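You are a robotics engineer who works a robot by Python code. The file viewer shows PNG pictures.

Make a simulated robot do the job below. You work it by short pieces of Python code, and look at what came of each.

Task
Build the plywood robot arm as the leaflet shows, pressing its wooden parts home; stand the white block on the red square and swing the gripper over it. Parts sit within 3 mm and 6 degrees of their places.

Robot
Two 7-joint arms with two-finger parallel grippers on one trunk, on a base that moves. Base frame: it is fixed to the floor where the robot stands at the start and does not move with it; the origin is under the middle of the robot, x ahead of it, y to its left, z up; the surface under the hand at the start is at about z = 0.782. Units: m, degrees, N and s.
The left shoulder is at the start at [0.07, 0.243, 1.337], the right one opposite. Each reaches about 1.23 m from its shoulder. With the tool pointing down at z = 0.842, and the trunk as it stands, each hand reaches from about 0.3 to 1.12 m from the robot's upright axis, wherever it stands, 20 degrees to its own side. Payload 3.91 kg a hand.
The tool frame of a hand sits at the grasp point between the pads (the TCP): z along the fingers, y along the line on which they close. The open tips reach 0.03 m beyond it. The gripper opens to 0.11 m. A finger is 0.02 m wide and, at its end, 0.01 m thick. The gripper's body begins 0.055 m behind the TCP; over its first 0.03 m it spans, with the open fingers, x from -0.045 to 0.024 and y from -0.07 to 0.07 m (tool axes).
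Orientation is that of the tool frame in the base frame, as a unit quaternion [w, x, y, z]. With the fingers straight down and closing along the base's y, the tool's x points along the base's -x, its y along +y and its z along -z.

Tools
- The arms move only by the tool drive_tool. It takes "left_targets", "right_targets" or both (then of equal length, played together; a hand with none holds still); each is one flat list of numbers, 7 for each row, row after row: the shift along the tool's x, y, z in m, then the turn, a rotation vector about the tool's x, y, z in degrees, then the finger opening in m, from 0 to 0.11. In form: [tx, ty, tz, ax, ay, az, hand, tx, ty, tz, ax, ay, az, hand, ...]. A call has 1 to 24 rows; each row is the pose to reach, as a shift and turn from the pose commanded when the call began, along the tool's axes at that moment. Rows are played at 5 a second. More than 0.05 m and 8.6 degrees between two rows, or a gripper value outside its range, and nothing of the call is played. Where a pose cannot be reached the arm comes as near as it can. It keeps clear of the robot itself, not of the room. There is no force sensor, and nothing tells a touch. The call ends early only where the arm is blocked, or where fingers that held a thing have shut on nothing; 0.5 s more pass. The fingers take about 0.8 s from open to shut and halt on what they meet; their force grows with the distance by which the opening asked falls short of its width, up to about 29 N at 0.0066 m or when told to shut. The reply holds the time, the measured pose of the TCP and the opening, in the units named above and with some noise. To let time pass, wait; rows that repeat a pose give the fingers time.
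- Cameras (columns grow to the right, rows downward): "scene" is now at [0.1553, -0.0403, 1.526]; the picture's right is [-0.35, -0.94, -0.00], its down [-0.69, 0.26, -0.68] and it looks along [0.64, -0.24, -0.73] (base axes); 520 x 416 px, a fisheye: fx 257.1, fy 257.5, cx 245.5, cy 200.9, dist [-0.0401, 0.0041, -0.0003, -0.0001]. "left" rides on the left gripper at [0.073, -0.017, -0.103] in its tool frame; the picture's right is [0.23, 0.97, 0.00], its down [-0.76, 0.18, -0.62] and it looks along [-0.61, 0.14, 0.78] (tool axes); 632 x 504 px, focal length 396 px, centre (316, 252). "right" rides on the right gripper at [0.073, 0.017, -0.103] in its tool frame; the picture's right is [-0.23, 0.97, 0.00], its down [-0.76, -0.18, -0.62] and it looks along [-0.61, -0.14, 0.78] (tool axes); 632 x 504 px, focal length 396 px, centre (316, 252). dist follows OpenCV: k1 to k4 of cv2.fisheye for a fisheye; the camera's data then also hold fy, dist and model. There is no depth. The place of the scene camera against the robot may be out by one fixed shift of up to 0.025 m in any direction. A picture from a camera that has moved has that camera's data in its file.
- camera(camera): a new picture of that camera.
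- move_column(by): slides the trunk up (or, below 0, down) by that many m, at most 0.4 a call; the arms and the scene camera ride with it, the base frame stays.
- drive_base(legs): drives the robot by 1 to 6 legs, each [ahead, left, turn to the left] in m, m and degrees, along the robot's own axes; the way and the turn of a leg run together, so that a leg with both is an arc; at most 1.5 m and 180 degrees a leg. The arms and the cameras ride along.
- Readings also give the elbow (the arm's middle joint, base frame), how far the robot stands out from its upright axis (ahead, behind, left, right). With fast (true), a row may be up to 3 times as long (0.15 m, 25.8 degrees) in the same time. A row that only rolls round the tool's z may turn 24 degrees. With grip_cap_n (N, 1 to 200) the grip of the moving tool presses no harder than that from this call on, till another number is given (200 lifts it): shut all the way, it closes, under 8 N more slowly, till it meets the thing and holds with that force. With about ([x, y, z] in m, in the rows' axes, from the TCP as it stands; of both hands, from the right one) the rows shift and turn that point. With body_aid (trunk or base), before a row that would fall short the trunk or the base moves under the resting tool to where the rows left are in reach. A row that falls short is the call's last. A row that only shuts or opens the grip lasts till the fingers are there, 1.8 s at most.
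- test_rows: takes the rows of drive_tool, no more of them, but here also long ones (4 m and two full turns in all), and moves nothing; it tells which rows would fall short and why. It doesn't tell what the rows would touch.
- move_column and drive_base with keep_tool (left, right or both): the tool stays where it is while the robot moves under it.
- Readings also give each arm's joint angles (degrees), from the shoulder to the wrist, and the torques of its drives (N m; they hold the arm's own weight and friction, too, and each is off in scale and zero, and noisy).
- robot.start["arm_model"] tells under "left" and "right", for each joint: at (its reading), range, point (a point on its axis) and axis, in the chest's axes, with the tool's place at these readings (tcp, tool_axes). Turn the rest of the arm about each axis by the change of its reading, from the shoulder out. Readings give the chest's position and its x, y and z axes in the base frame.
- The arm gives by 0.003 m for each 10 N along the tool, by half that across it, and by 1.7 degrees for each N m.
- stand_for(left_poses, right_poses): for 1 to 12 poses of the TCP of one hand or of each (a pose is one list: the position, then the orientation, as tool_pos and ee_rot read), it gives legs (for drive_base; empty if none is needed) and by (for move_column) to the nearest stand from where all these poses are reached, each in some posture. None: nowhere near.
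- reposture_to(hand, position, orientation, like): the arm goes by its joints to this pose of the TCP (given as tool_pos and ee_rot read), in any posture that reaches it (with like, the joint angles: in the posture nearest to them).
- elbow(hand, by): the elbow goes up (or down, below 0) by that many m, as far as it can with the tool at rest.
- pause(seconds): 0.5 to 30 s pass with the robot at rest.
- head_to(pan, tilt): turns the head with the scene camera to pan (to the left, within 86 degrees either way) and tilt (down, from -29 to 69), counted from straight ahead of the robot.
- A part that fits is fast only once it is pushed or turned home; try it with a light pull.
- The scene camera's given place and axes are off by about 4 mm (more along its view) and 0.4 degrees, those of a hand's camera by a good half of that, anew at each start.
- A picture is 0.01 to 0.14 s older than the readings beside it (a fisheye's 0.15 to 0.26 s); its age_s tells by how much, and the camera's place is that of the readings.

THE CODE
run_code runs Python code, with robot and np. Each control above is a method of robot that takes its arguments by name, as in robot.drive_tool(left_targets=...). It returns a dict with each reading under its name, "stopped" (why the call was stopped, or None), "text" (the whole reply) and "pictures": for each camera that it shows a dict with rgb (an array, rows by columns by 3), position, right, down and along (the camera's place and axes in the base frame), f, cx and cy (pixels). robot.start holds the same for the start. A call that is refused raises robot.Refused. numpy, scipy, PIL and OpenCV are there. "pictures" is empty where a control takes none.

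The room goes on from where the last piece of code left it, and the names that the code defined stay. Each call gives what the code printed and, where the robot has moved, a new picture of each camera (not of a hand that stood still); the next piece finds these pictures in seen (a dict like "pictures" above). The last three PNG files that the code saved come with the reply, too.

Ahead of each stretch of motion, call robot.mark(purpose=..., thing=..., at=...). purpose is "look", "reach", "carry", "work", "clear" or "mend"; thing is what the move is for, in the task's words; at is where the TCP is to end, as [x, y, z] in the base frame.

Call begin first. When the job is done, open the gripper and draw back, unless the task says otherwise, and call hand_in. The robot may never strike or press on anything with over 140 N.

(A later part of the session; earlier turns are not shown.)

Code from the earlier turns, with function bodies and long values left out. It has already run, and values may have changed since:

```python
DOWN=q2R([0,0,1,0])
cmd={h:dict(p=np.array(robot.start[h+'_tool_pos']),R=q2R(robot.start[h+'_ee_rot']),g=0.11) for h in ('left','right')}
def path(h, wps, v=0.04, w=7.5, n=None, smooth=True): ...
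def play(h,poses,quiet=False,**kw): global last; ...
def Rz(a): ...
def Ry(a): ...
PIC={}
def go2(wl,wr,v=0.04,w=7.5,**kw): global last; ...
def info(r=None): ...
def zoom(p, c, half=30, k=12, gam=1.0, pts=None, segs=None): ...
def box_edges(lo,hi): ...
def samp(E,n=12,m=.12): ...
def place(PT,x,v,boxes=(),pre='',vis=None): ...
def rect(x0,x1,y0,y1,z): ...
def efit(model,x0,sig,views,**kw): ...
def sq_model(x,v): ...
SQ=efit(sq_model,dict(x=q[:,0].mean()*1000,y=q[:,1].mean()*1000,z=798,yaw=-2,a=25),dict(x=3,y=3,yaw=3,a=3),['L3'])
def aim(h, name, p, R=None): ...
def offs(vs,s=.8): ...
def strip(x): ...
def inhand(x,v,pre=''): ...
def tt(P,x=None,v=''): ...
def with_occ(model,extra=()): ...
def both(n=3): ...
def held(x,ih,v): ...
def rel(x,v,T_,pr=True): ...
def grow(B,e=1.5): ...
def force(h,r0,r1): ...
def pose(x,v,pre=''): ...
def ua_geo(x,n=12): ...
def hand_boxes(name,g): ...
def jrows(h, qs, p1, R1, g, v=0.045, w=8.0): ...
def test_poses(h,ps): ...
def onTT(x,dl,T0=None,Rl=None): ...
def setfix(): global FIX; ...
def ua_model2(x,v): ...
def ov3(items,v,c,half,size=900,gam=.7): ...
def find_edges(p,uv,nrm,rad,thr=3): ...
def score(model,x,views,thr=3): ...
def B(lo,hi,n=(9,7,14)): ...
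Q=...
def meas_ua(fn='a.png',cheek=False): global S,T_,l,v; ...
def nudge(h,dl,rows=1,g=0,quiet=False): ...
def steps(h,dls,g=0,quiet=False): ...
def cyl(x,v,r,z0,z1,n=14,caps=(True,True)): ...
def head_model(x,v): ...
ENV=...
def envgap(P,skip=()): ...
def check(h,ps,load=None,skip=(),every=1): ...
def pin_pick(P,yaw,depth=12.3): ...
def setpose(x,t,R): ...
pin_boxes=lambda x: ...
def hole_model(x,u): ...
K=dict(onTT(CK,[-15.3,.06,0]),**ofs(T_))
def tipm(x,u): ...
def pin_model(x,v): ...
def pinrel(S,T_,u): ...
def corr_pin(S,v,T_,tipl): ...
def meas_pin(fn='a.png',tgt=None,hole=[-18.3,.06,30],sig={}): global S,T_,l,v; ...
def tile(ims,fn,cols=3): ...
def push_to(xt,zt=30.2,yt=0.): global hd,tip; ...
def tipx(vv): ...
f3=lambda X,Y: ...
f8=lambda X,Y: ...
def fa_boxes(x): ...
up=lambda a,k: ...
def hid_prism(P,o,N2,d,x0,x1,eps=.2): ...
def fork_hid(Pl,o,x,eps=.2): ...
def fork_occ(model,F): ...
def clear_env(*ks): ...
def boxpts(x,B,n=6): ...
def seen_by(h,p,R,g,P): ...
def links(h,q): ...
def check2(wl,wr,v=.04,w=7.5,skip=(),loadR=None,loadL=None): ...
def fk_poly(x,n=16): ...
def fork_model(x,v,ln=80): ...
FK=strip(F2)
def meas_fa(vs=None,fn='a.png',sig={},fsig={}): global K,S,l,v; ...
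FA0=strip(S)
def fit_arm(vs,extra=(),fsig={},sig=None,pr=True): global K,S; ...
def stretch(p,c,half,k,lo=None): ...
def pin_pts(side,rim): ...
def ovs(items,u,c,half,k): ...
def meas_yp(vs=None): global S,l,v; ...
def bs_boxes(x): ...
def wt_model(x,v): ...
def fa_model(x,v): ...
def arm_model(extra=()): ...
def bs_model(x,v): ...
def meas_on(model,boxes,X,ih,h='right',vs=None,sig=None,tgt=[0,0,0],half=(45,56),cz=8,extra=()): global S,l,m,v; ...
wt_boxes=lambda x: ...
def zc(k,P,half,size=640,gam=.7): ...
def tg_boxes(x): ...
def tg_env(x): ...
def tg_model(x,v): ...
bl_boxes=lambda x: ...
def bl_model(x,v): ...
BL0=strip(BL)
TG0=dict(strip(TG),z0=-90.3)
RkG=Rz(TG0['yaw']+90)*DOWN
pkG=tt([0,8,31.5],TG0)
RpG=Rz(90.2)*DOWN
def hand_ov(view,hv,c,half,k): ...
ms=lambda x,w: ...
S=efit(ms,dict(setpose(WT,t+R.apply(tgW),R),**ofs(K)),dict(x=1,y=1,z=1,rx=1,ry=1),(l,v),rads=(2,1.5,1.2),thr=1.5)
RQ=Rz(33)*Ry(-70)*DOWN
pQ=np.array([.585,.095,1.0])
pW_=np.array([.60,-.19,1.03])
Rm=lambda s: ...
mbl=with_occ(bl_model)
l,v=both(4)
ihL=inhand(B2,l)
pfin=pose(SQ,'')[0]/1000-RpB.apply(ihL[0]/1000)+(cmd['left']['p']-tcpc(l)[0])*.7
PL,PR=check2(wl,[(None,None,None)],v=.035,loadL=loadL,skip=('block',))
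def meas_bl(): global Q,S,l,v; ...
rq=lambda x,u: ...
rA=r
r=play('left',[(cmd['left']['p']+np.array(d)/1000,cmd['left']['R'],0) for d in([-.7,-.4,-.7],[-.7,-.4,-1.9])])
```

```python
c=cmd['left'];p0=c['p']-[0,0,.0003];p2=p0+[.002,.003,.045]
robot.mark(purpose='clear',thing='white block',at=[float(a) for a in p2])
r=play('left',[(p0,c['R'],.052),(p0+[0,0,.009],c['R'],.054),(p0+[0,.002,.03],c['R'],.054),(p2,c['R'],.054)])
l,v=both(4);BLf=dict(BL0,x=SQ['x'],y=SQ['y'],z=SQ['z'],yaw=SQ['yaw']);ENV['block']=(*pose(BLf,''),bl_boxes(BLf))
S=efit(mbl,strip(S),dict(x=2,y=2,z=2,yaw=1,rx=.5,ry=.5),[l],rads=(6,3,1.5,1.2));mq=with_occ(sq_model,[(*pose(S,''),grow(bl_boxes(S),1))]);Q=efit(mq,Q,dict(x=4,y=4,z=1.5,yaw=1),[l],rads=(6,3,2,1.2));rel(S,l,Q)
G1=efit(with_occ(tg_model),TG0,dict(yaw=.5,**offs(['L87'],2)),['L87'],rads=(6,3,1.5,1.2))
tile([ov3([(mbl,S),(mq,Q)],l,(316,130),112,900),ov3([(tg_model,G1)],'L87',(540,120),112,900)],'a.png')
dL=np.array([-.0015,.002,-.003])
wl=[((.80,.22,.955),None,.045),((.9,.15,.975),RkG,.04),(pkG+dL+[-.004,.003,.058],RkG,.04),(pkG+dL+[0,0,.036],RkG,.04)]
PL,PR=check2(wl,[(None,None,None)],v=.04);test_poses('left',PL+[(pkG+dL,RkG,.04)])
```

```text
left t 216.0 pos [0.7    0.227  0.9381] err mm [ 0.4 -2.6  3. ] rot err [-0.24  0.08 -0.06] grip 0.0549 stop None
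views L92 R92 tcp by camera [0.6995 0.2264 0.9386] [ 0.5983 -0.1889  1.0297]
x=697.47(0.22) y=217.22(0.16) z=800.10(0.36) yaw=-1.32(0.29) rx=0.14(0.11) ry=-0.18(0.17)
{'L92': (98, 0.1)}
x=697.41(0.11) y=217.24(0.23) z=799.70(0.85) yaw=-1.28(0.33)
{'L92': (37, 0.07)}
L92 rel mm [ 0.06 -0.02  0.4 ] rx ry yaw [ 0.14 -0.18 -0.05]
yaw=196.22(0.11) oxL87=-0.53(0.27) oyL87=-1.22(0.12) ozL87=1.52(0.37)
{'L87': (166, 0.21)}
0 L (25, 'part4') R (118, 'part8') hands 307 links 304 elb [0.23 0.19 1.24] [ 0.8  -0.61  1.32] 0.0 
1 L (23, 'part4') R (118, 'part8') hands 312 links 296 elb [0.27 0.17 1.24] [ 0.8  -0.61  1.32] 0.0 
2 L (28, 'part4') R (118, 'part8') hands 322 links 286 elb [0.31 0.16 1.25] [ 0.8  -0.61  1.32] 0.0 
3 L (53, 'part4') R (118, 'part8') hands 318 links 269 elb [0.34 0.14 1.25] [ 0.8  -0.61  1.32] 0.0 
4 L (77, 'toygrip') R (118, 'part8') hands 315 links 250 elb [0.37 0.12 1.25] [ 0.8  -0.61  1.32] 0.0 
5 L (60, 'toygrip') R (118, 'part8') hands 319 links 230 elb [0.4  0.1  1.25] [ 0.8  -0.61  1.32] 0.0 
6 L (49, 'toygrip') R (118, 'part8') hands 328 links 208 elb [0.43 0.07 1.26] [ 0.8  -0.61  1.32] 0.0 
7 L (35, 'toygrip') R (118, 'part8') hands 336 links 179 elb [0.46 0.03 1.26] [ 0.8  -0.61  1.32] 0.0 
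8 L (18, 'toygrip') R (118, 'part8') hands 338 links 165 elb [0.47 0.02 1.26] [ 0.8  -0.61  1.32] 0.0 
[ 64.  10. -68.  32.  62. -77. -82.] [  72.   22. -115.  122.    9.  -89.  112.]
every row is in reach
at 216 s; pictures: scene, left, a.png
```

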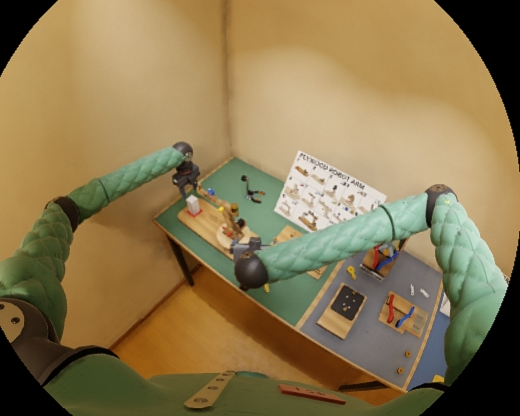

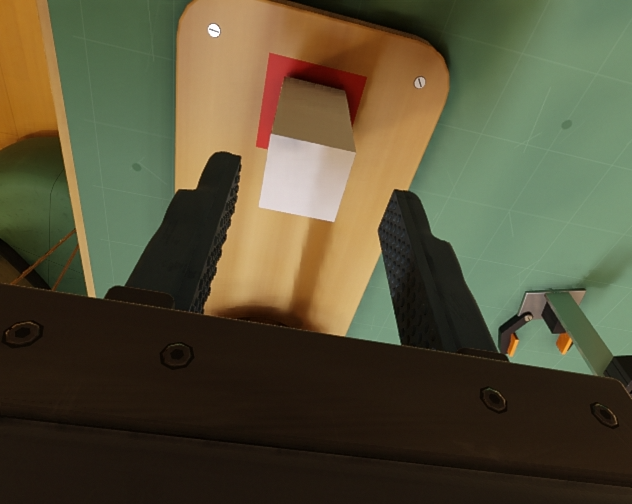

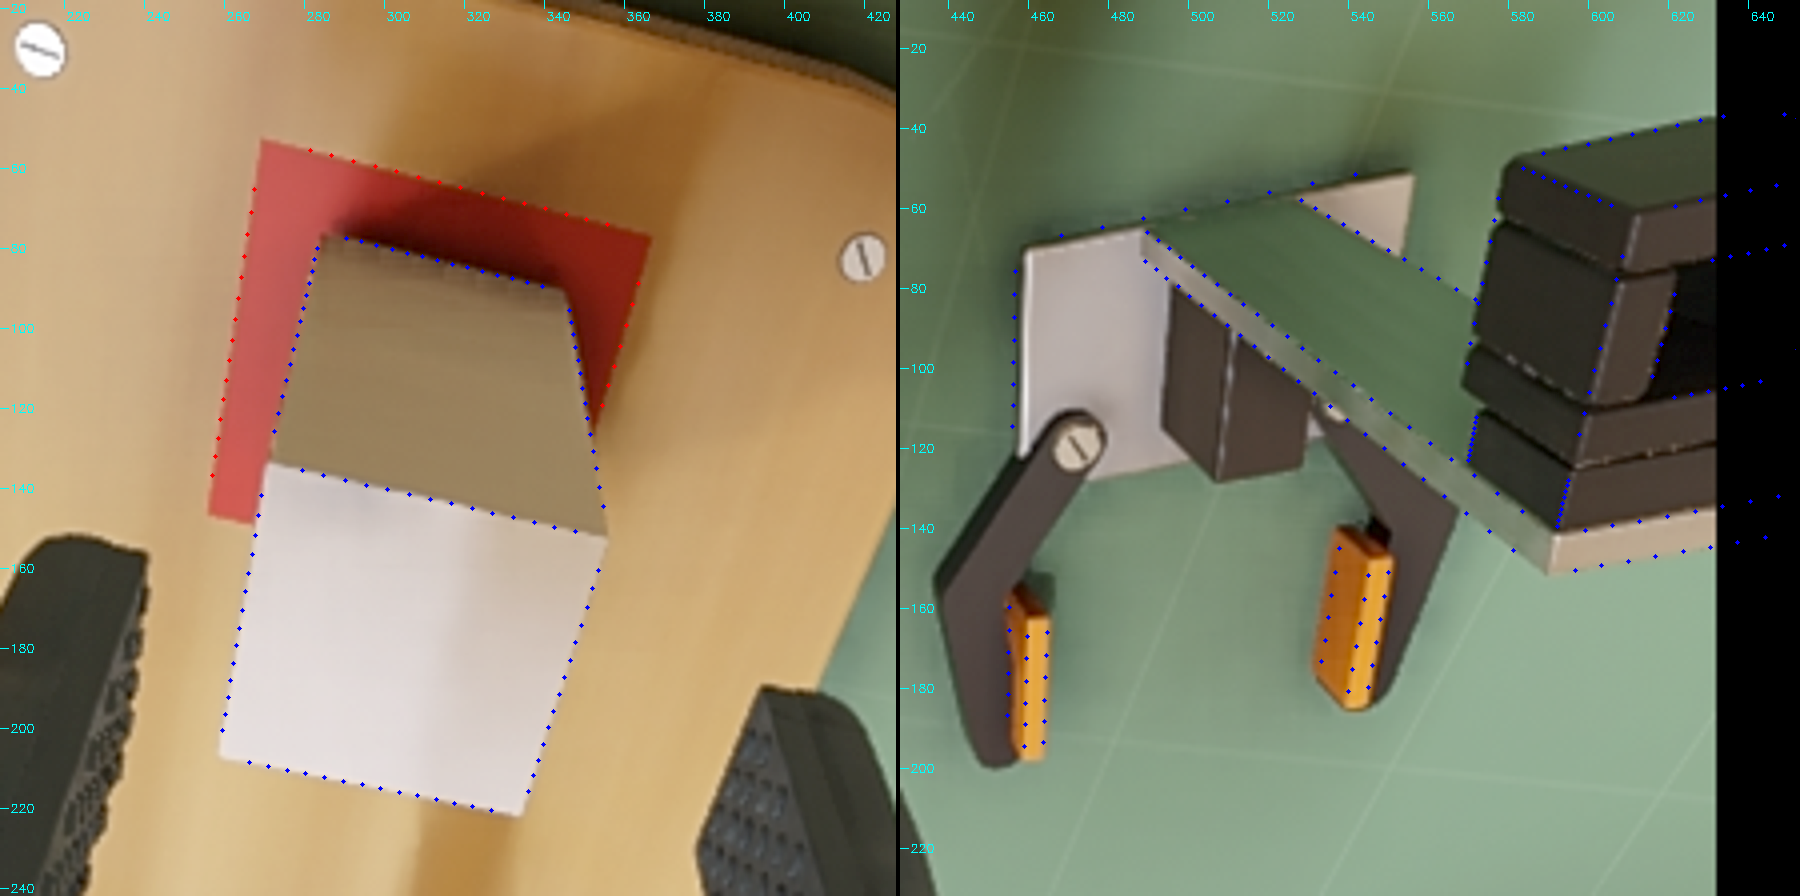

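```python
robot.mark(purpose='reach',thing='toy gripper',at=[float(a) for a in pkG])
r=play('left',PL);info();l,v=both(4);mtg=with_occ(tg_model)
G2=efit(mtg,TG0,dict(yaw=.5,**offs([l],2)),[l],rads=(8,4,1.5,1.2));print(inhand(G2,l)[0],score(mtg,G2,[l]))
tile([ov3([(mtg,G2)],l,(310,150),90,900),PIC[v]['rgb']],'a.png')
```

```text
left t 218.2 pos [0.9404 0.1116 0.9401] err mm [-0.1 -3.7  2.6] rot err [-0.25  0.05  0.27] grip 0.0388 stop None
left [63.2, 13.2, -68.4, 38.8, 62.2, -78.2, -78.5] elbow [0.4461, 0.0328, 1.2563]
right [72.0, 21.2, -115.2, 122.9, 9.5, -91.5, 112.0] elbow [0.8, -0.6133, 1.3124]
views L93 R93 tcp by camera [0.9421 0.1126 0.94  ] [ 0.5979 -0.1909  1.0294]
yaw=196.52(0.12) oxL93=1.29(0.12) oyL93=-1.69(0.21) ozL93=-1.19(0.47)
{'L93': (214, 0.41)}
[ 6.9649  0.9143 68.1888] [0.7]
at 218 s; pictures: scene, left, a.png
```

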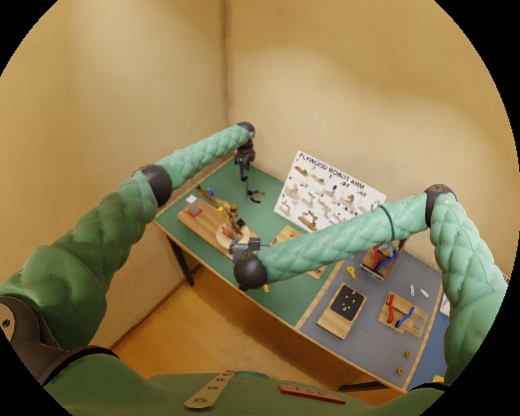

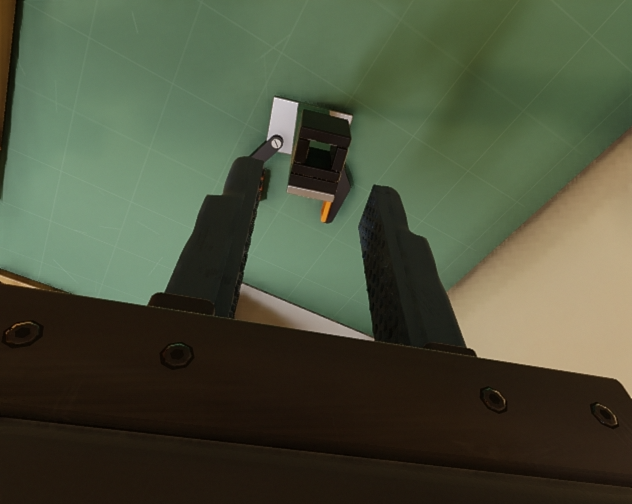

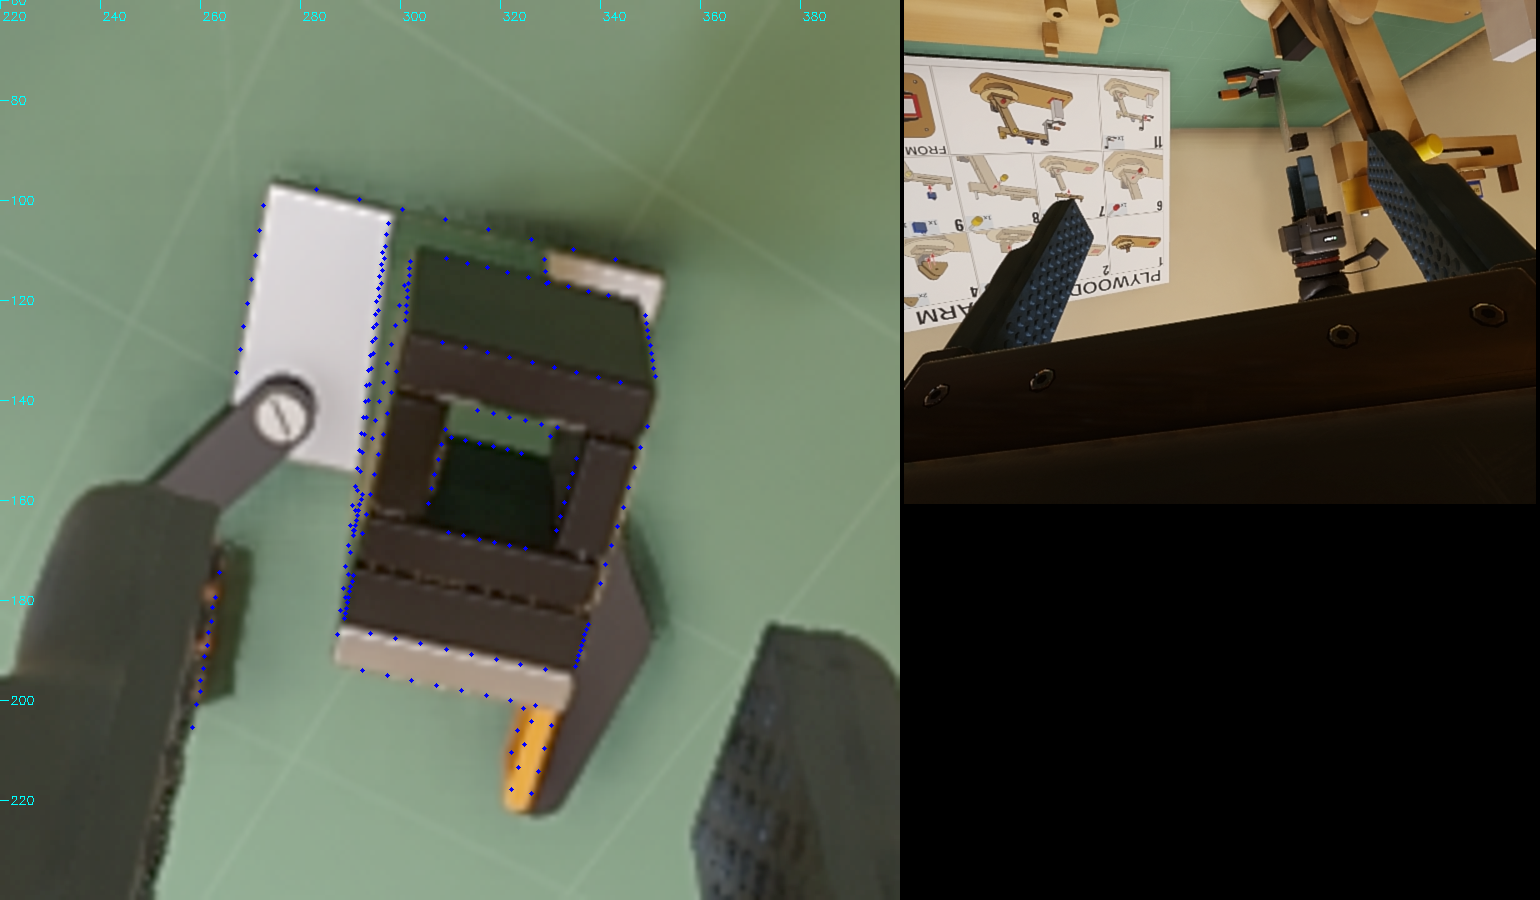

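```python
Rk=Rz(G2['yaw']+90)*DOWN;ihG=(np.array([7.5,-.3,33.]),(Rz(90)*DOWN).inv())
pk,Rk=aim('left',l,pose(G2,l)[0]/1000-Rk.apply(ihG[0]/1000),Rk);print(pk,pkG)
r=play('left',path('left',[(pk+[0,0,.018],Rk,.036),(pk,Rk,.033)],n=5)+[(pk,Rk,0)]);info()
l,v=both(4);G3=efit(mtg,held(TG0,ihG,l),dict(x=2,y=2,z=2,yaw=.5,rx=.5,ry=.5),[l],rads=(6,3,1.5,1.2));ihG=inhand(G3,l);print(ihG[0],score(mtg,G3,[l]))
loadG=(ihG[1].apply(np.concatenate([samp(box_edges(*b),8,0)[0] for b in tg_env(TG0)]))+ihG[0])/1000
tgG=np.array([0,FA0['py'],FA0['zt']]);pfin=tt(tgG,FK)-RpG.apply(ihG[0]/1000)+[-.001,.001,-.003];ph=pfin+[0,.008,.033]
wl=[(pk+[-.003,0,.05],None,0),((.86,.15,1.04),Rz(0)*DOWN,0),(ph+[.06,.03,.008],Rz(72)*DOWN,0),(ph+[.008,.022,.004],RpG,0),(ph,RpG,0)]
wr=[(pW_+[-.01,.07,-.02],Rz(33)*Ry(-62)*DOWN,None),(pQ,RQ,None)]
PL,PR=check2(wl,wr,v=.04,w=8.2,loadL=loadG,skip=('toygrip',));test_poses('left',PL);test_poses('right',PR)
tile([ov3([(mtg,G3)],l,(310,170),90,900),PIC[v]['rgb']],'a.png')
```

```text
[0.9418 0.115  0.9023] [0.942  0.1133 0.9045]
left t 220.0 pos [0.9423 0.1116 0.9045] err mm [ 0.5 -3.4  2.2] rot err [-0.01  0.17  0.09] grip 0.0203 stop None
left [62.5, 9.9, -68.2, 31.9, 61.5, -75.0, -81.3] elbow [0.4664, 0.0055, 1.2481]
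right [72.0, 21.2, -115.2, 122.9, 9.5, -91.4, 112.0] elbow [0.8, -0.6133, 1.3124]
views L94 R94 tcp by camera [0.9433 0.1113 0.9047] [ 0.5978 -0.1907  1.0294]
x=940.84(0.11) y=119.97(0.18) z=871.64(0.36) yaw=-163.90(0.25) rx=0.53(0.13) ry=-0.53(0.11)
{'L94': (144, 0.29)}
[ 9.0062  0.0677 33.0592] [0.76]
0 L (85, 'wall') R (115, 'part8') hands 335 links 153 elb [0.47 0.01 1.25] [ 0.8  -0.61  1.31] 0.0  load(17, 'table') o417
1 L (88, 'wall') R (109, 'part8') hands 328 links 171 elb [0.46 0.04 1.26] [ 0.8  -0.59  1.31] 0.0  load(49, 'table') o394
2 L (95, 'wall') R (103, 'part8') hands 323 links 175 elb [0.44 0.05 1.26] [ 0.79 -0.58  1.3 ] 0.0  load(59, 'table') o389
3 L (103, 'wall') R (99, 'part8') hands 314 links 177 elb [0.43 0.06 1.25] [ 0.79 -0.57  1.3 ] 0.0  load(69, 'table') o382
4 L (114, 'wall') R (96, 'part8') hands 301 links 179 elb [0.42 0.07 1.25] [ 0.78 -0.55  1.29] 0.0  load(78, 'table') o368
5 L (117, 'part4') R (95, 'part8') hands 291 links 181 elb [0.41 0.08 1.25] [ 0.78 -0.54  1.29] 0.0  load(88, 'table') o354
6 L (111, 'part4') R (95, 'part8') hands 281 links 179 elb [0.4  0.09 1.25] [ 0.77 -0.53  1.28] 0.0  load(98, 'table') o339
7 L (110, 'part4') R (87, 'part8') hands 273 links 176 elb [0.39 0.1  1.25] [ 0.77 -0.52  1.28] 0.0  load(107, 'table') o325
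8 L (110, 'part7') R (75, 'part8') hands 256 links 173 elb [0.38 0.11 1.25] [ 0.76 -0.51  1.28] 0.0  load(117, 'table') o312
9 L (110, 'part7') R (64, 'part8') hands 244 links 170 elb [0.37 0.12 1.24] [ 0.76 -0.5   1.28] 0.0  load(127, 'table') o299
10 L (113, 'part7') R (54, 'part8') hands 234 links 167 elb [0.36 0.12 1.24] [ 0.76 -0.49  1.28] 0.0  load(135, 'table') o287
11 L (112, 'part7') R (45, 'part8') hands 223 links 161 elb [0.35 0.13 1.24] [ 0.75 -0.48  1.28] 0.0  load(127, 'part4') o273
12 L (112, 'part7') R (38, 'part8') hands 216 links 155 elb [0.33 0.13 1.23] [ 0.75 -0.47  1.28] 0.0  load(115, 'part4') o259
13 L (111, 'part4') R (32, 'part8') hands 210 links 149 elb [0.32 0.14 1.23] [ 0.74 -0.46  1.28] 0.0  load(103, 'part4') o246
14 L (100, 'part4') R (30, 'part8') hands 202 links 143 elb [0.31 0.14 1.22] [ 0.73 -0.45  1.28] 0.0  load(92, 'part4') o231
15 L (89, 'part4') R (31, 'part8') hands 198 links 137 elb [0.3  0.14 1.22] [ 0.73 -0.44  1.27] 0.0  load(81, 'part4') o216
16 L (78, 'part4') R (28, 'part5') hands 194 links 131 elb [0.29 0.15 1.21] [ 0.72 -0.44  1.27] 0.0  load(71, 'part4') o201
17 L (69, 'part4') R (22, 'part5') hands 187 links 125 elb [0.28 0.15 1.21] [ 0.72 -0.43  1.27] 0.0  load(62, 'part4') o188
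18 L (61, 'part4') R (19, 'part5') hands 172 links 120 elb [0.26 0.15 1.2 ] [ 0.71 -0.42  1.27] 0.0  load(54, 'part4') o175
19 L (51, 'part4') R (19, 'part5') hands 157 links 113 elb [0.25 0.15 1.19] [ 0.7  -0.41  1.27] 0.0  load(43, 'part4') o158
20 L (35, 'part4') R (22, 'part5') hands 136 links 104 elb [0.23 0.16 1.18] [ 0.7  -0.4   1.27] 0.0  load(26, 'part4') o134
21 L (25, 'part4') R (31, 'part5') hands 112 links 94 elb [0.2  0.16 1.17] [ 0.69 -0.39  1.27] 0.0  load(16, 'part4') o110
22 L (10, 'part4') R (36, 'part5') hands 98 links 83 elb [0.2  0.15 1.17] [ 0.69 -0.39  1.27] 0.0  load(6, 'part4') o90
[  41.   37.  -40.   89.   52. -102.   93.] [  68.   -6. -114.   84.   -2.  -86.  113.]
every row is in reach
every row is in reach
at 220 s; pictures: scene, left, a.png
```

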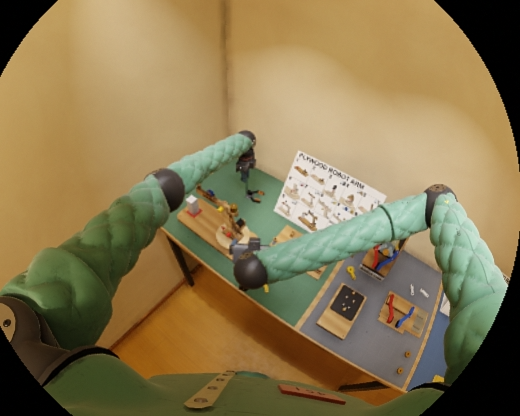

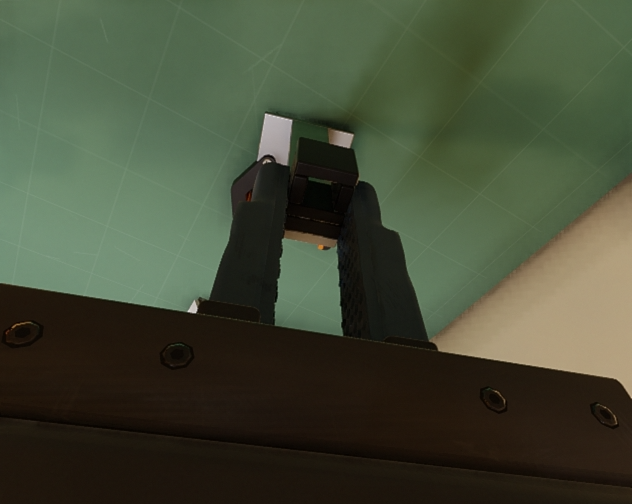

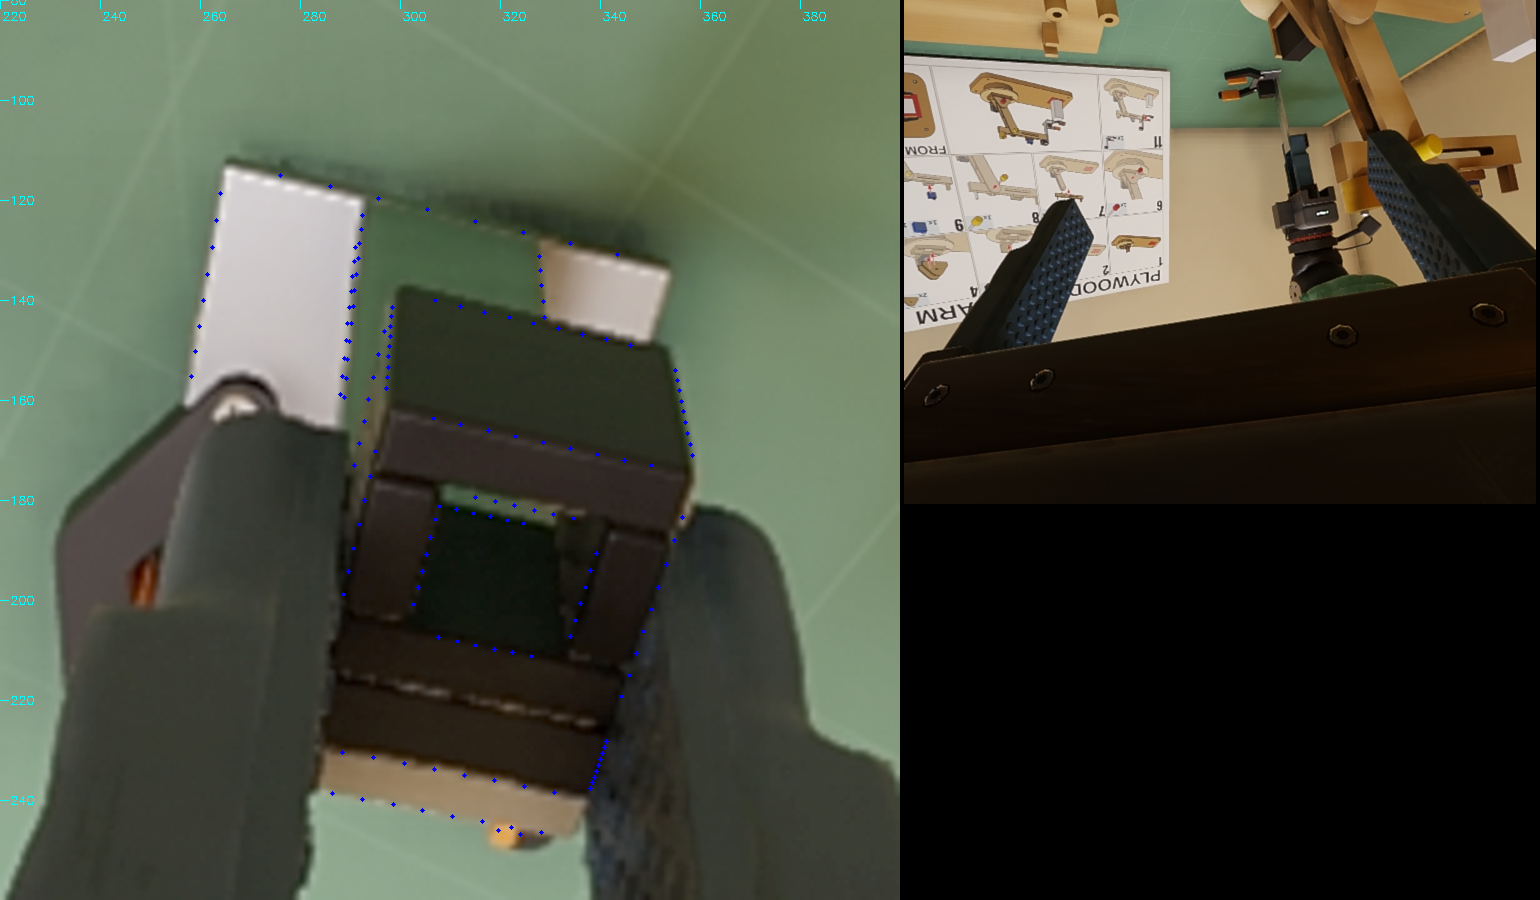

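```python
wr=[((.57,-.08,1.01),Rz(33)*Ry(-62)*DOWN,None),((.567,.05,1.0),Rz(33)*Ry(-68)*DOWN,None),(pQ,RQ,None)]
robot.mark(purpose='carry',thing='toy gripper',at=[float(a) for a in pfin])
r=go2(wl,wr,v=.04,w=8.2);rA=r;info();clear_env('toygrip')
OL=[.5,-1.5,.5];OV=[-.5,-1,-2]
d=meas_on(tg_model,tg_boxes,TG0,ihG,h='left',tgt=tgG,half=(75,75),cz=0);tile([PIC[l]['rgb'],PIC[v]['rgb']],'b.png')
```

```text
left t 225.1 pos [0.6921 0.1568 1.0636] err mm [-0.  -3.8  4. ] rot err [-0.32 -0.    0.12] grip 0.0203 stop None
right t 225.1 pos [0.5866 0.0936 0.9986] err mm [ 1.6 -1.4 -1.4] rot err [ 0.01  0.14 -0.05] grip 0.1099 stop None
left [41.9, 38.7, -41.3, 91.3, 53.6, -101.5, 94.7] elbow [0.19, 0.1543, 1.1823]
right [68.2, -5.7, -114.5, 85.4, -1.5, -87.2, 113.1] elbow [0.6866, -0.391, 1.2765]
views L95 R95 tcp by camera [0.6928 0.1571 1.0633] [0.585  0.0937 0.9971]
arm score [0.8, 0.84]
yaw 0.06 rx -0.08 {'oxL95': -0.43, 'oyL95': -1.3, 'ozL95': 0.45, 'oxR95': 0.47, 'oyR95': -0.76, 'ozR95': -1.9}
by grip [-0.18  6.62 33.44]
off target [-0.01  6.05 33.66] rx ry yaw [-0.11 -0.25  0.01] [0.65, 0.72] in hand [ 9.57 -0.1  32.84]
at 225 s; pictures: scene, right, left, a.png, b.png
```

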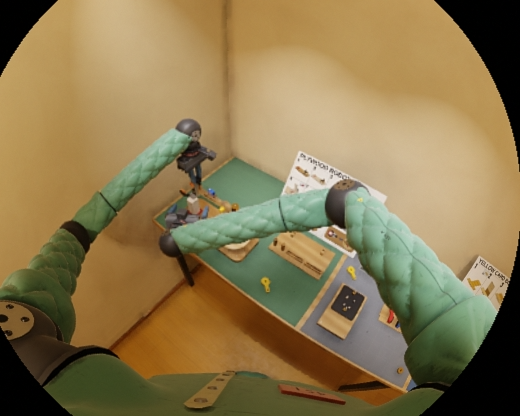

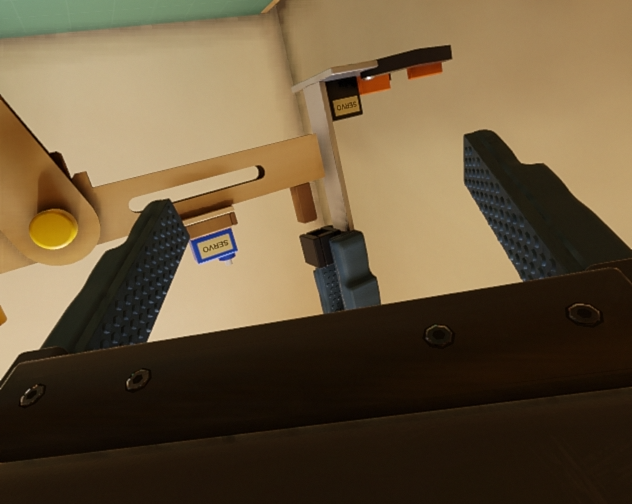

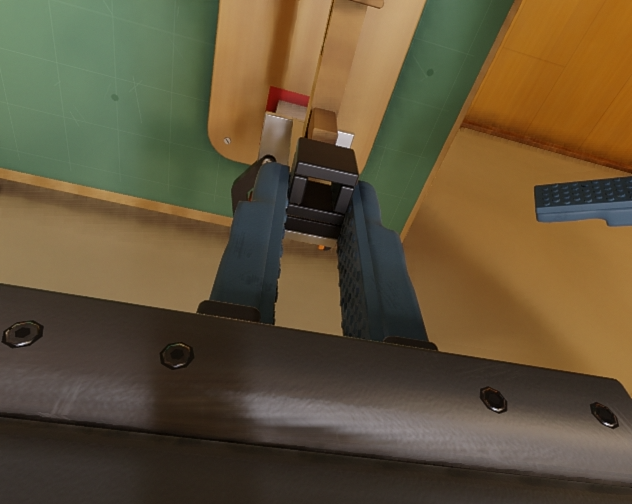

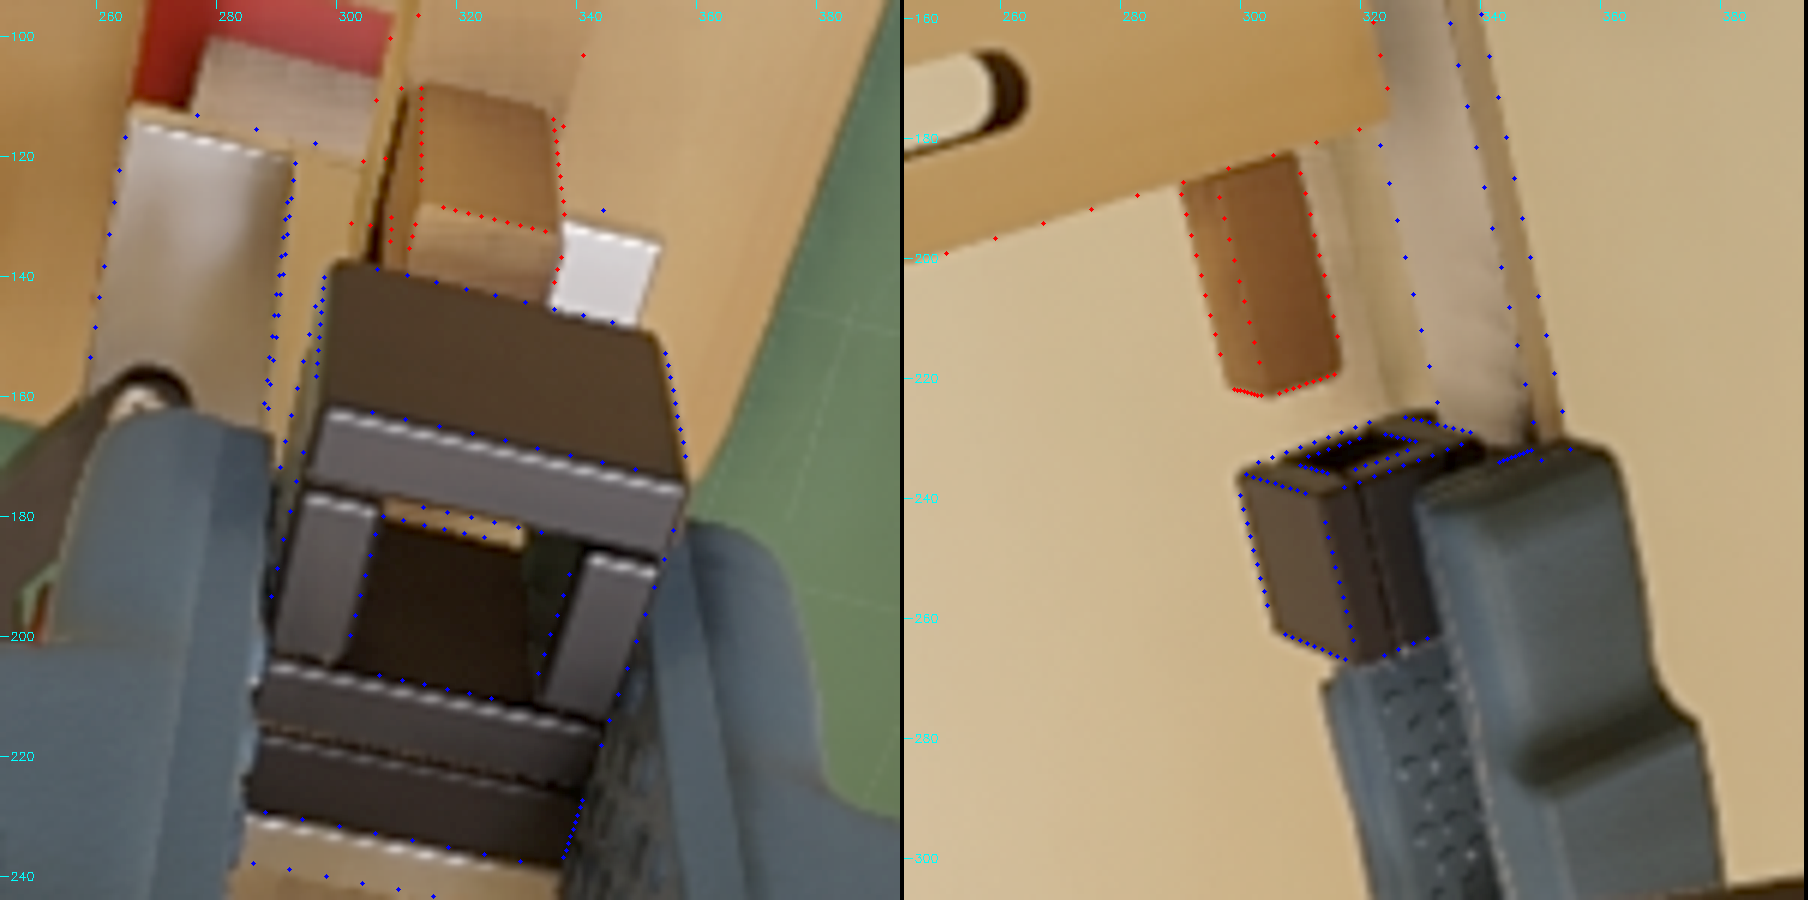

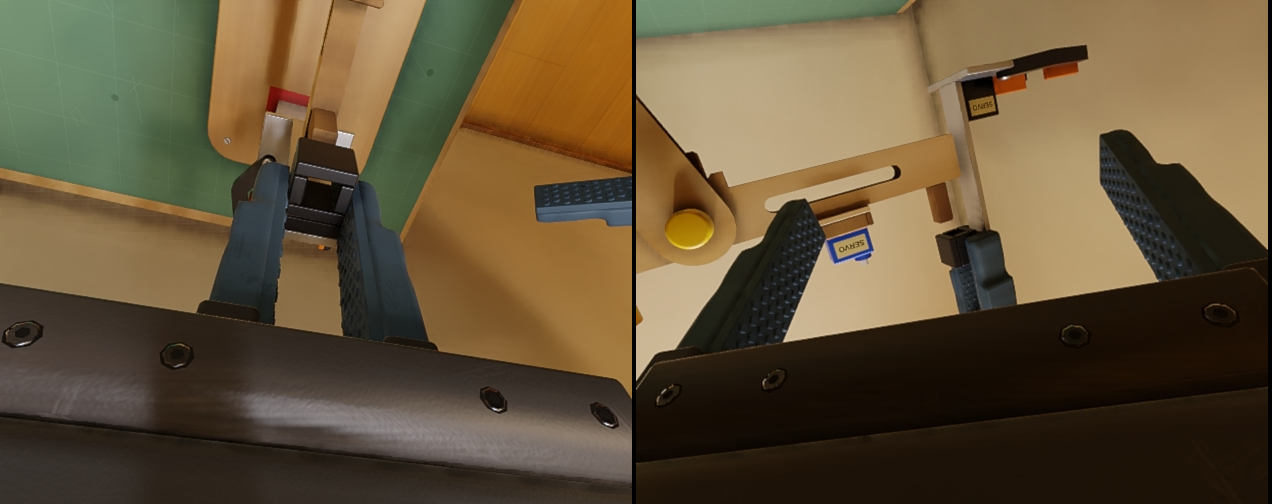

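```python
d=meas_on(tg_model,tg_boxes,TG0,inhand(S,l),h='left',vs=(l,v),tgt=tgG,half=(75,75),cz=0,sig=dict(x=1,y=1,z=1,yaw=.5,rx=.5,ry=.5,so=.3,si=.3,sh=.4,ya=.4,yb=.4,z0=1,pw=.5,yp=1,jz=1,ji=.5))
TG0=strip(S);ihG=inhand(S,l);OV=[K['o'+k+v] for k in 'xyz'];OL=[K['o'+k+l] for k in 'xyz']
def lsteps(dls,g=0): c=cmd['left'];return play('left',[(c['p']+np.array(dl,float)/1000,c['R'],g) for dl in dls])
D=np.array([0,.5,25.8])-d;r=lsteps([D*.45,D*.85,D]);force('left',rA,r);rA=r
d=meas_on(tg_model,tg_boxes,TG0,ihG,h='left',tgt=tgG,half=(56,45),cz=0)
```

```text
arm score [0.81, 0.84]
yaw 0.06 rx -0.08 {'oxL95': -0.44, 'oyL95': -1.27, 'ozL95': 0.37, 'oxR95': 0.47, 'oyR95': -0.76, 'ozR95': -1.9}
by grip [ 0.    6.03 33.73]
x=693.40(0.05) y=148.57(0.06) z=1029.97(0.09) yaw=0.11(0.24) rx=-0.16(0.12) ry=-0.30(0.09) so=10.03(0.04) si=5.58(0.07) sh=19.21(0.15) ya=16.14(0.13) yb=19.96(0.13) z0=-90.54(0.20) pw=25.95(0.25) yp=45.76(1.00) jz=-77.33(0.23) ji=23.84(0.48)
{'L95': (144, 0.24), 'R95': (185, 0.27)}
off target [ 0.05  5.94 33.58] rx ry yaw [-0.08 -0.25  0.05] [0.85, 0.8] in hand [ 9.65 -0.15 33.  ]
left t 226.1 pos [0.693  0.1519 1.0568] err mm [ 0.9 -3.2  4.9] rot err [-0.32 -0.    0.12] grip 0.0203 stop None
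dtorque [-2.67 -0.34 -0.96  0.32  0.27  0.27  0.08] push N [ 1.1 -1.5 -2.1]
views L96 R96 tcp by camera [0.6932 0.1536 1.0556] [0.5845 0.094  0.997 ]
arm score [0.74, 0.82]
yaw 0.29 rx -0.12 {'oxL96': -0.06, 'oyL96': -0.13, 'ozL96': 0.55, 'oxR96': 0.83, 'oyR96': -0.86, 'ozR96': -1.87}
by grip [ 0.56  1.24 25.81]
off target [ 0.51  1.3  25.92] rx ry yaw [ 0.19 -0.13 -0.32] [0.85, 0.75] in hand [ 9.59 -0.1  32.89]
at 226 s; pictures: scene, left, a.png
```

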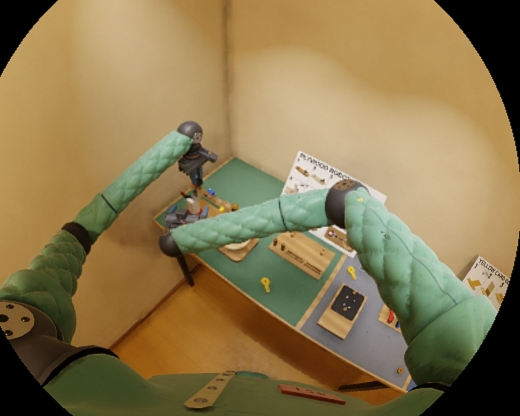

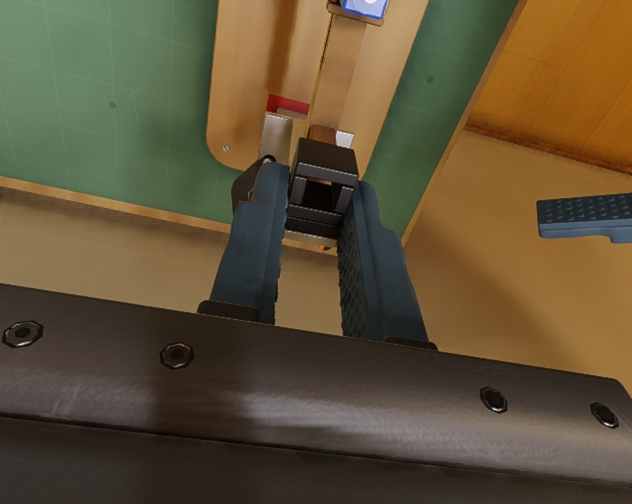

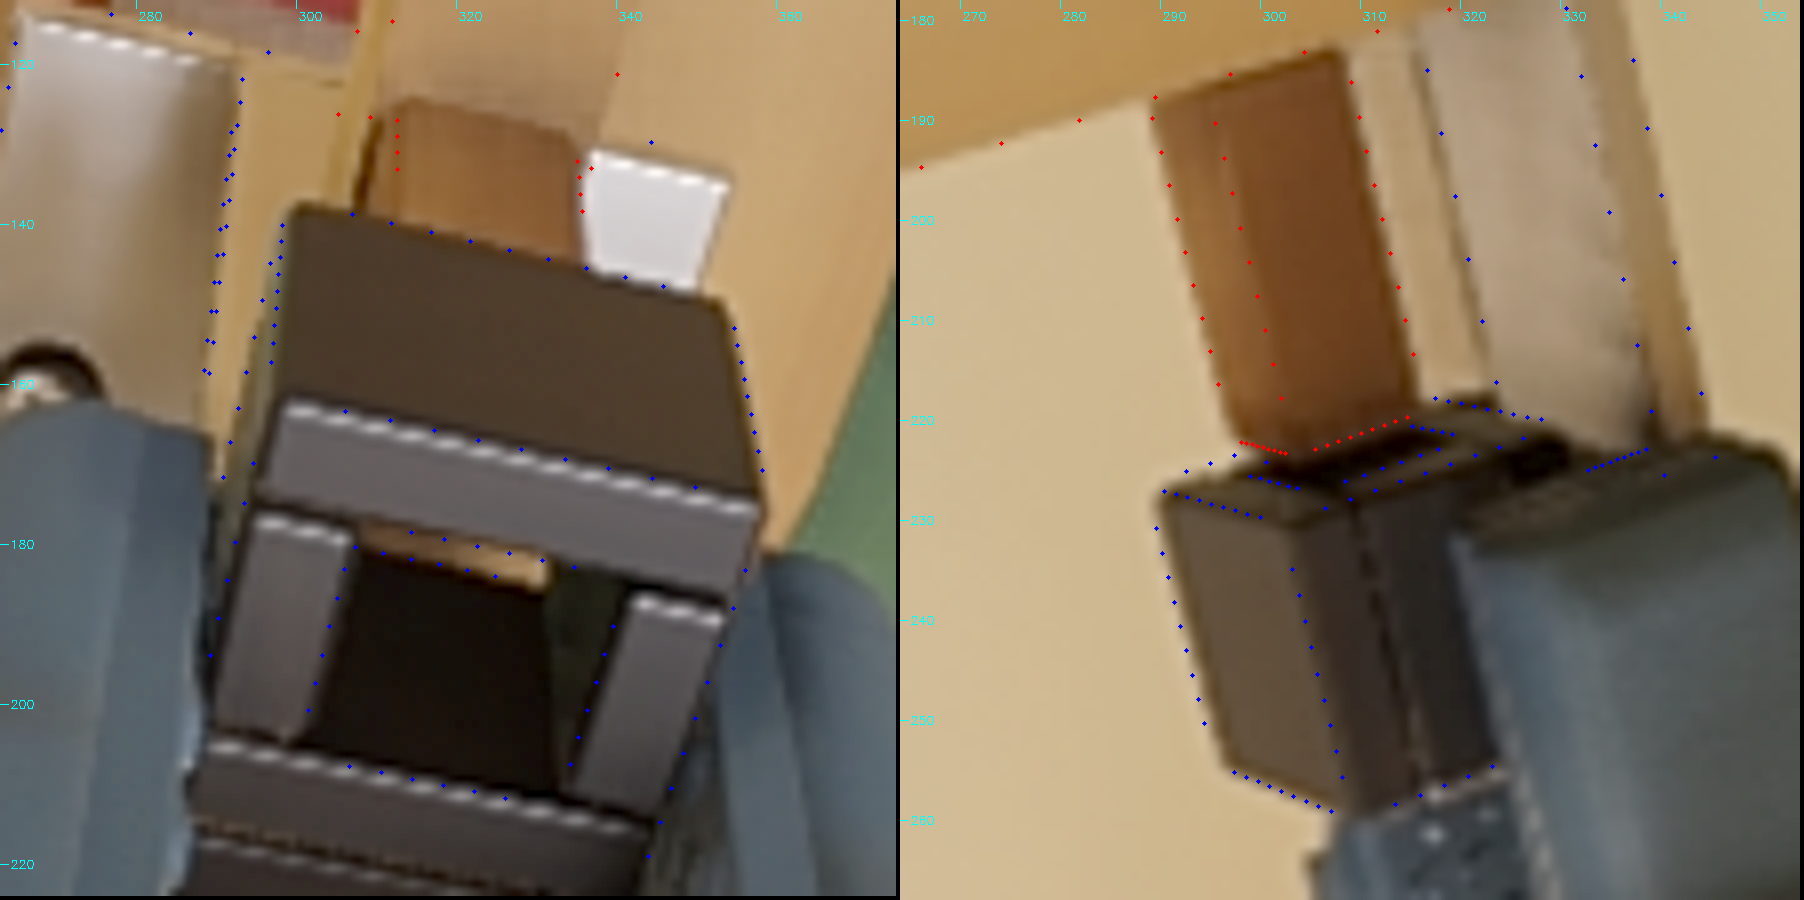

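```python
r=lsteps([[-.45,-1.1,-.8]]);force('left',rA,r)
d=meas_on(tg_model,tg_boxes,TG0,ihG,h='left',tgt=tgG,half=(56,45),cz=0);tile([zoom(PIC[v],(320,150),45,10)],'b.png')
```

```text
left t 226.7 pos [0.6919 0.1505 1.0547] err mm [ 0.3 -3.5  3.6] rot err [-0.32 -0.    0.12] grip 0.0203 stop None
dtorque [ 1.02  0.    0.38  0.6  -0.21 -0.24  0.17] push N [-1.1  0.7  1.5]
views L97 R97 tcp by camera [0.6925 0.1512 1.0538] [0.5845 0.0939 0.9971]
arm score [0.78, 0.84]
yaw 0.16 rx -0.11 {'oxL97': -0.09, 'oyL97': -0.72, 'ozL97': 0.18, 'oxR97': 0.62, 'oyR97': -0.88, 'ozR97': -1.87}
by grip [-0.33 -0.51 24.37]
off target [-0.36 -0.55 24.63] rx ry yaw [ 0.17 -0.12 -0.07] [0.87, 0.73] in hand [ 9.69 -0.12 32.74]
at 227 s; pictures: scene, a.png, b.png
```

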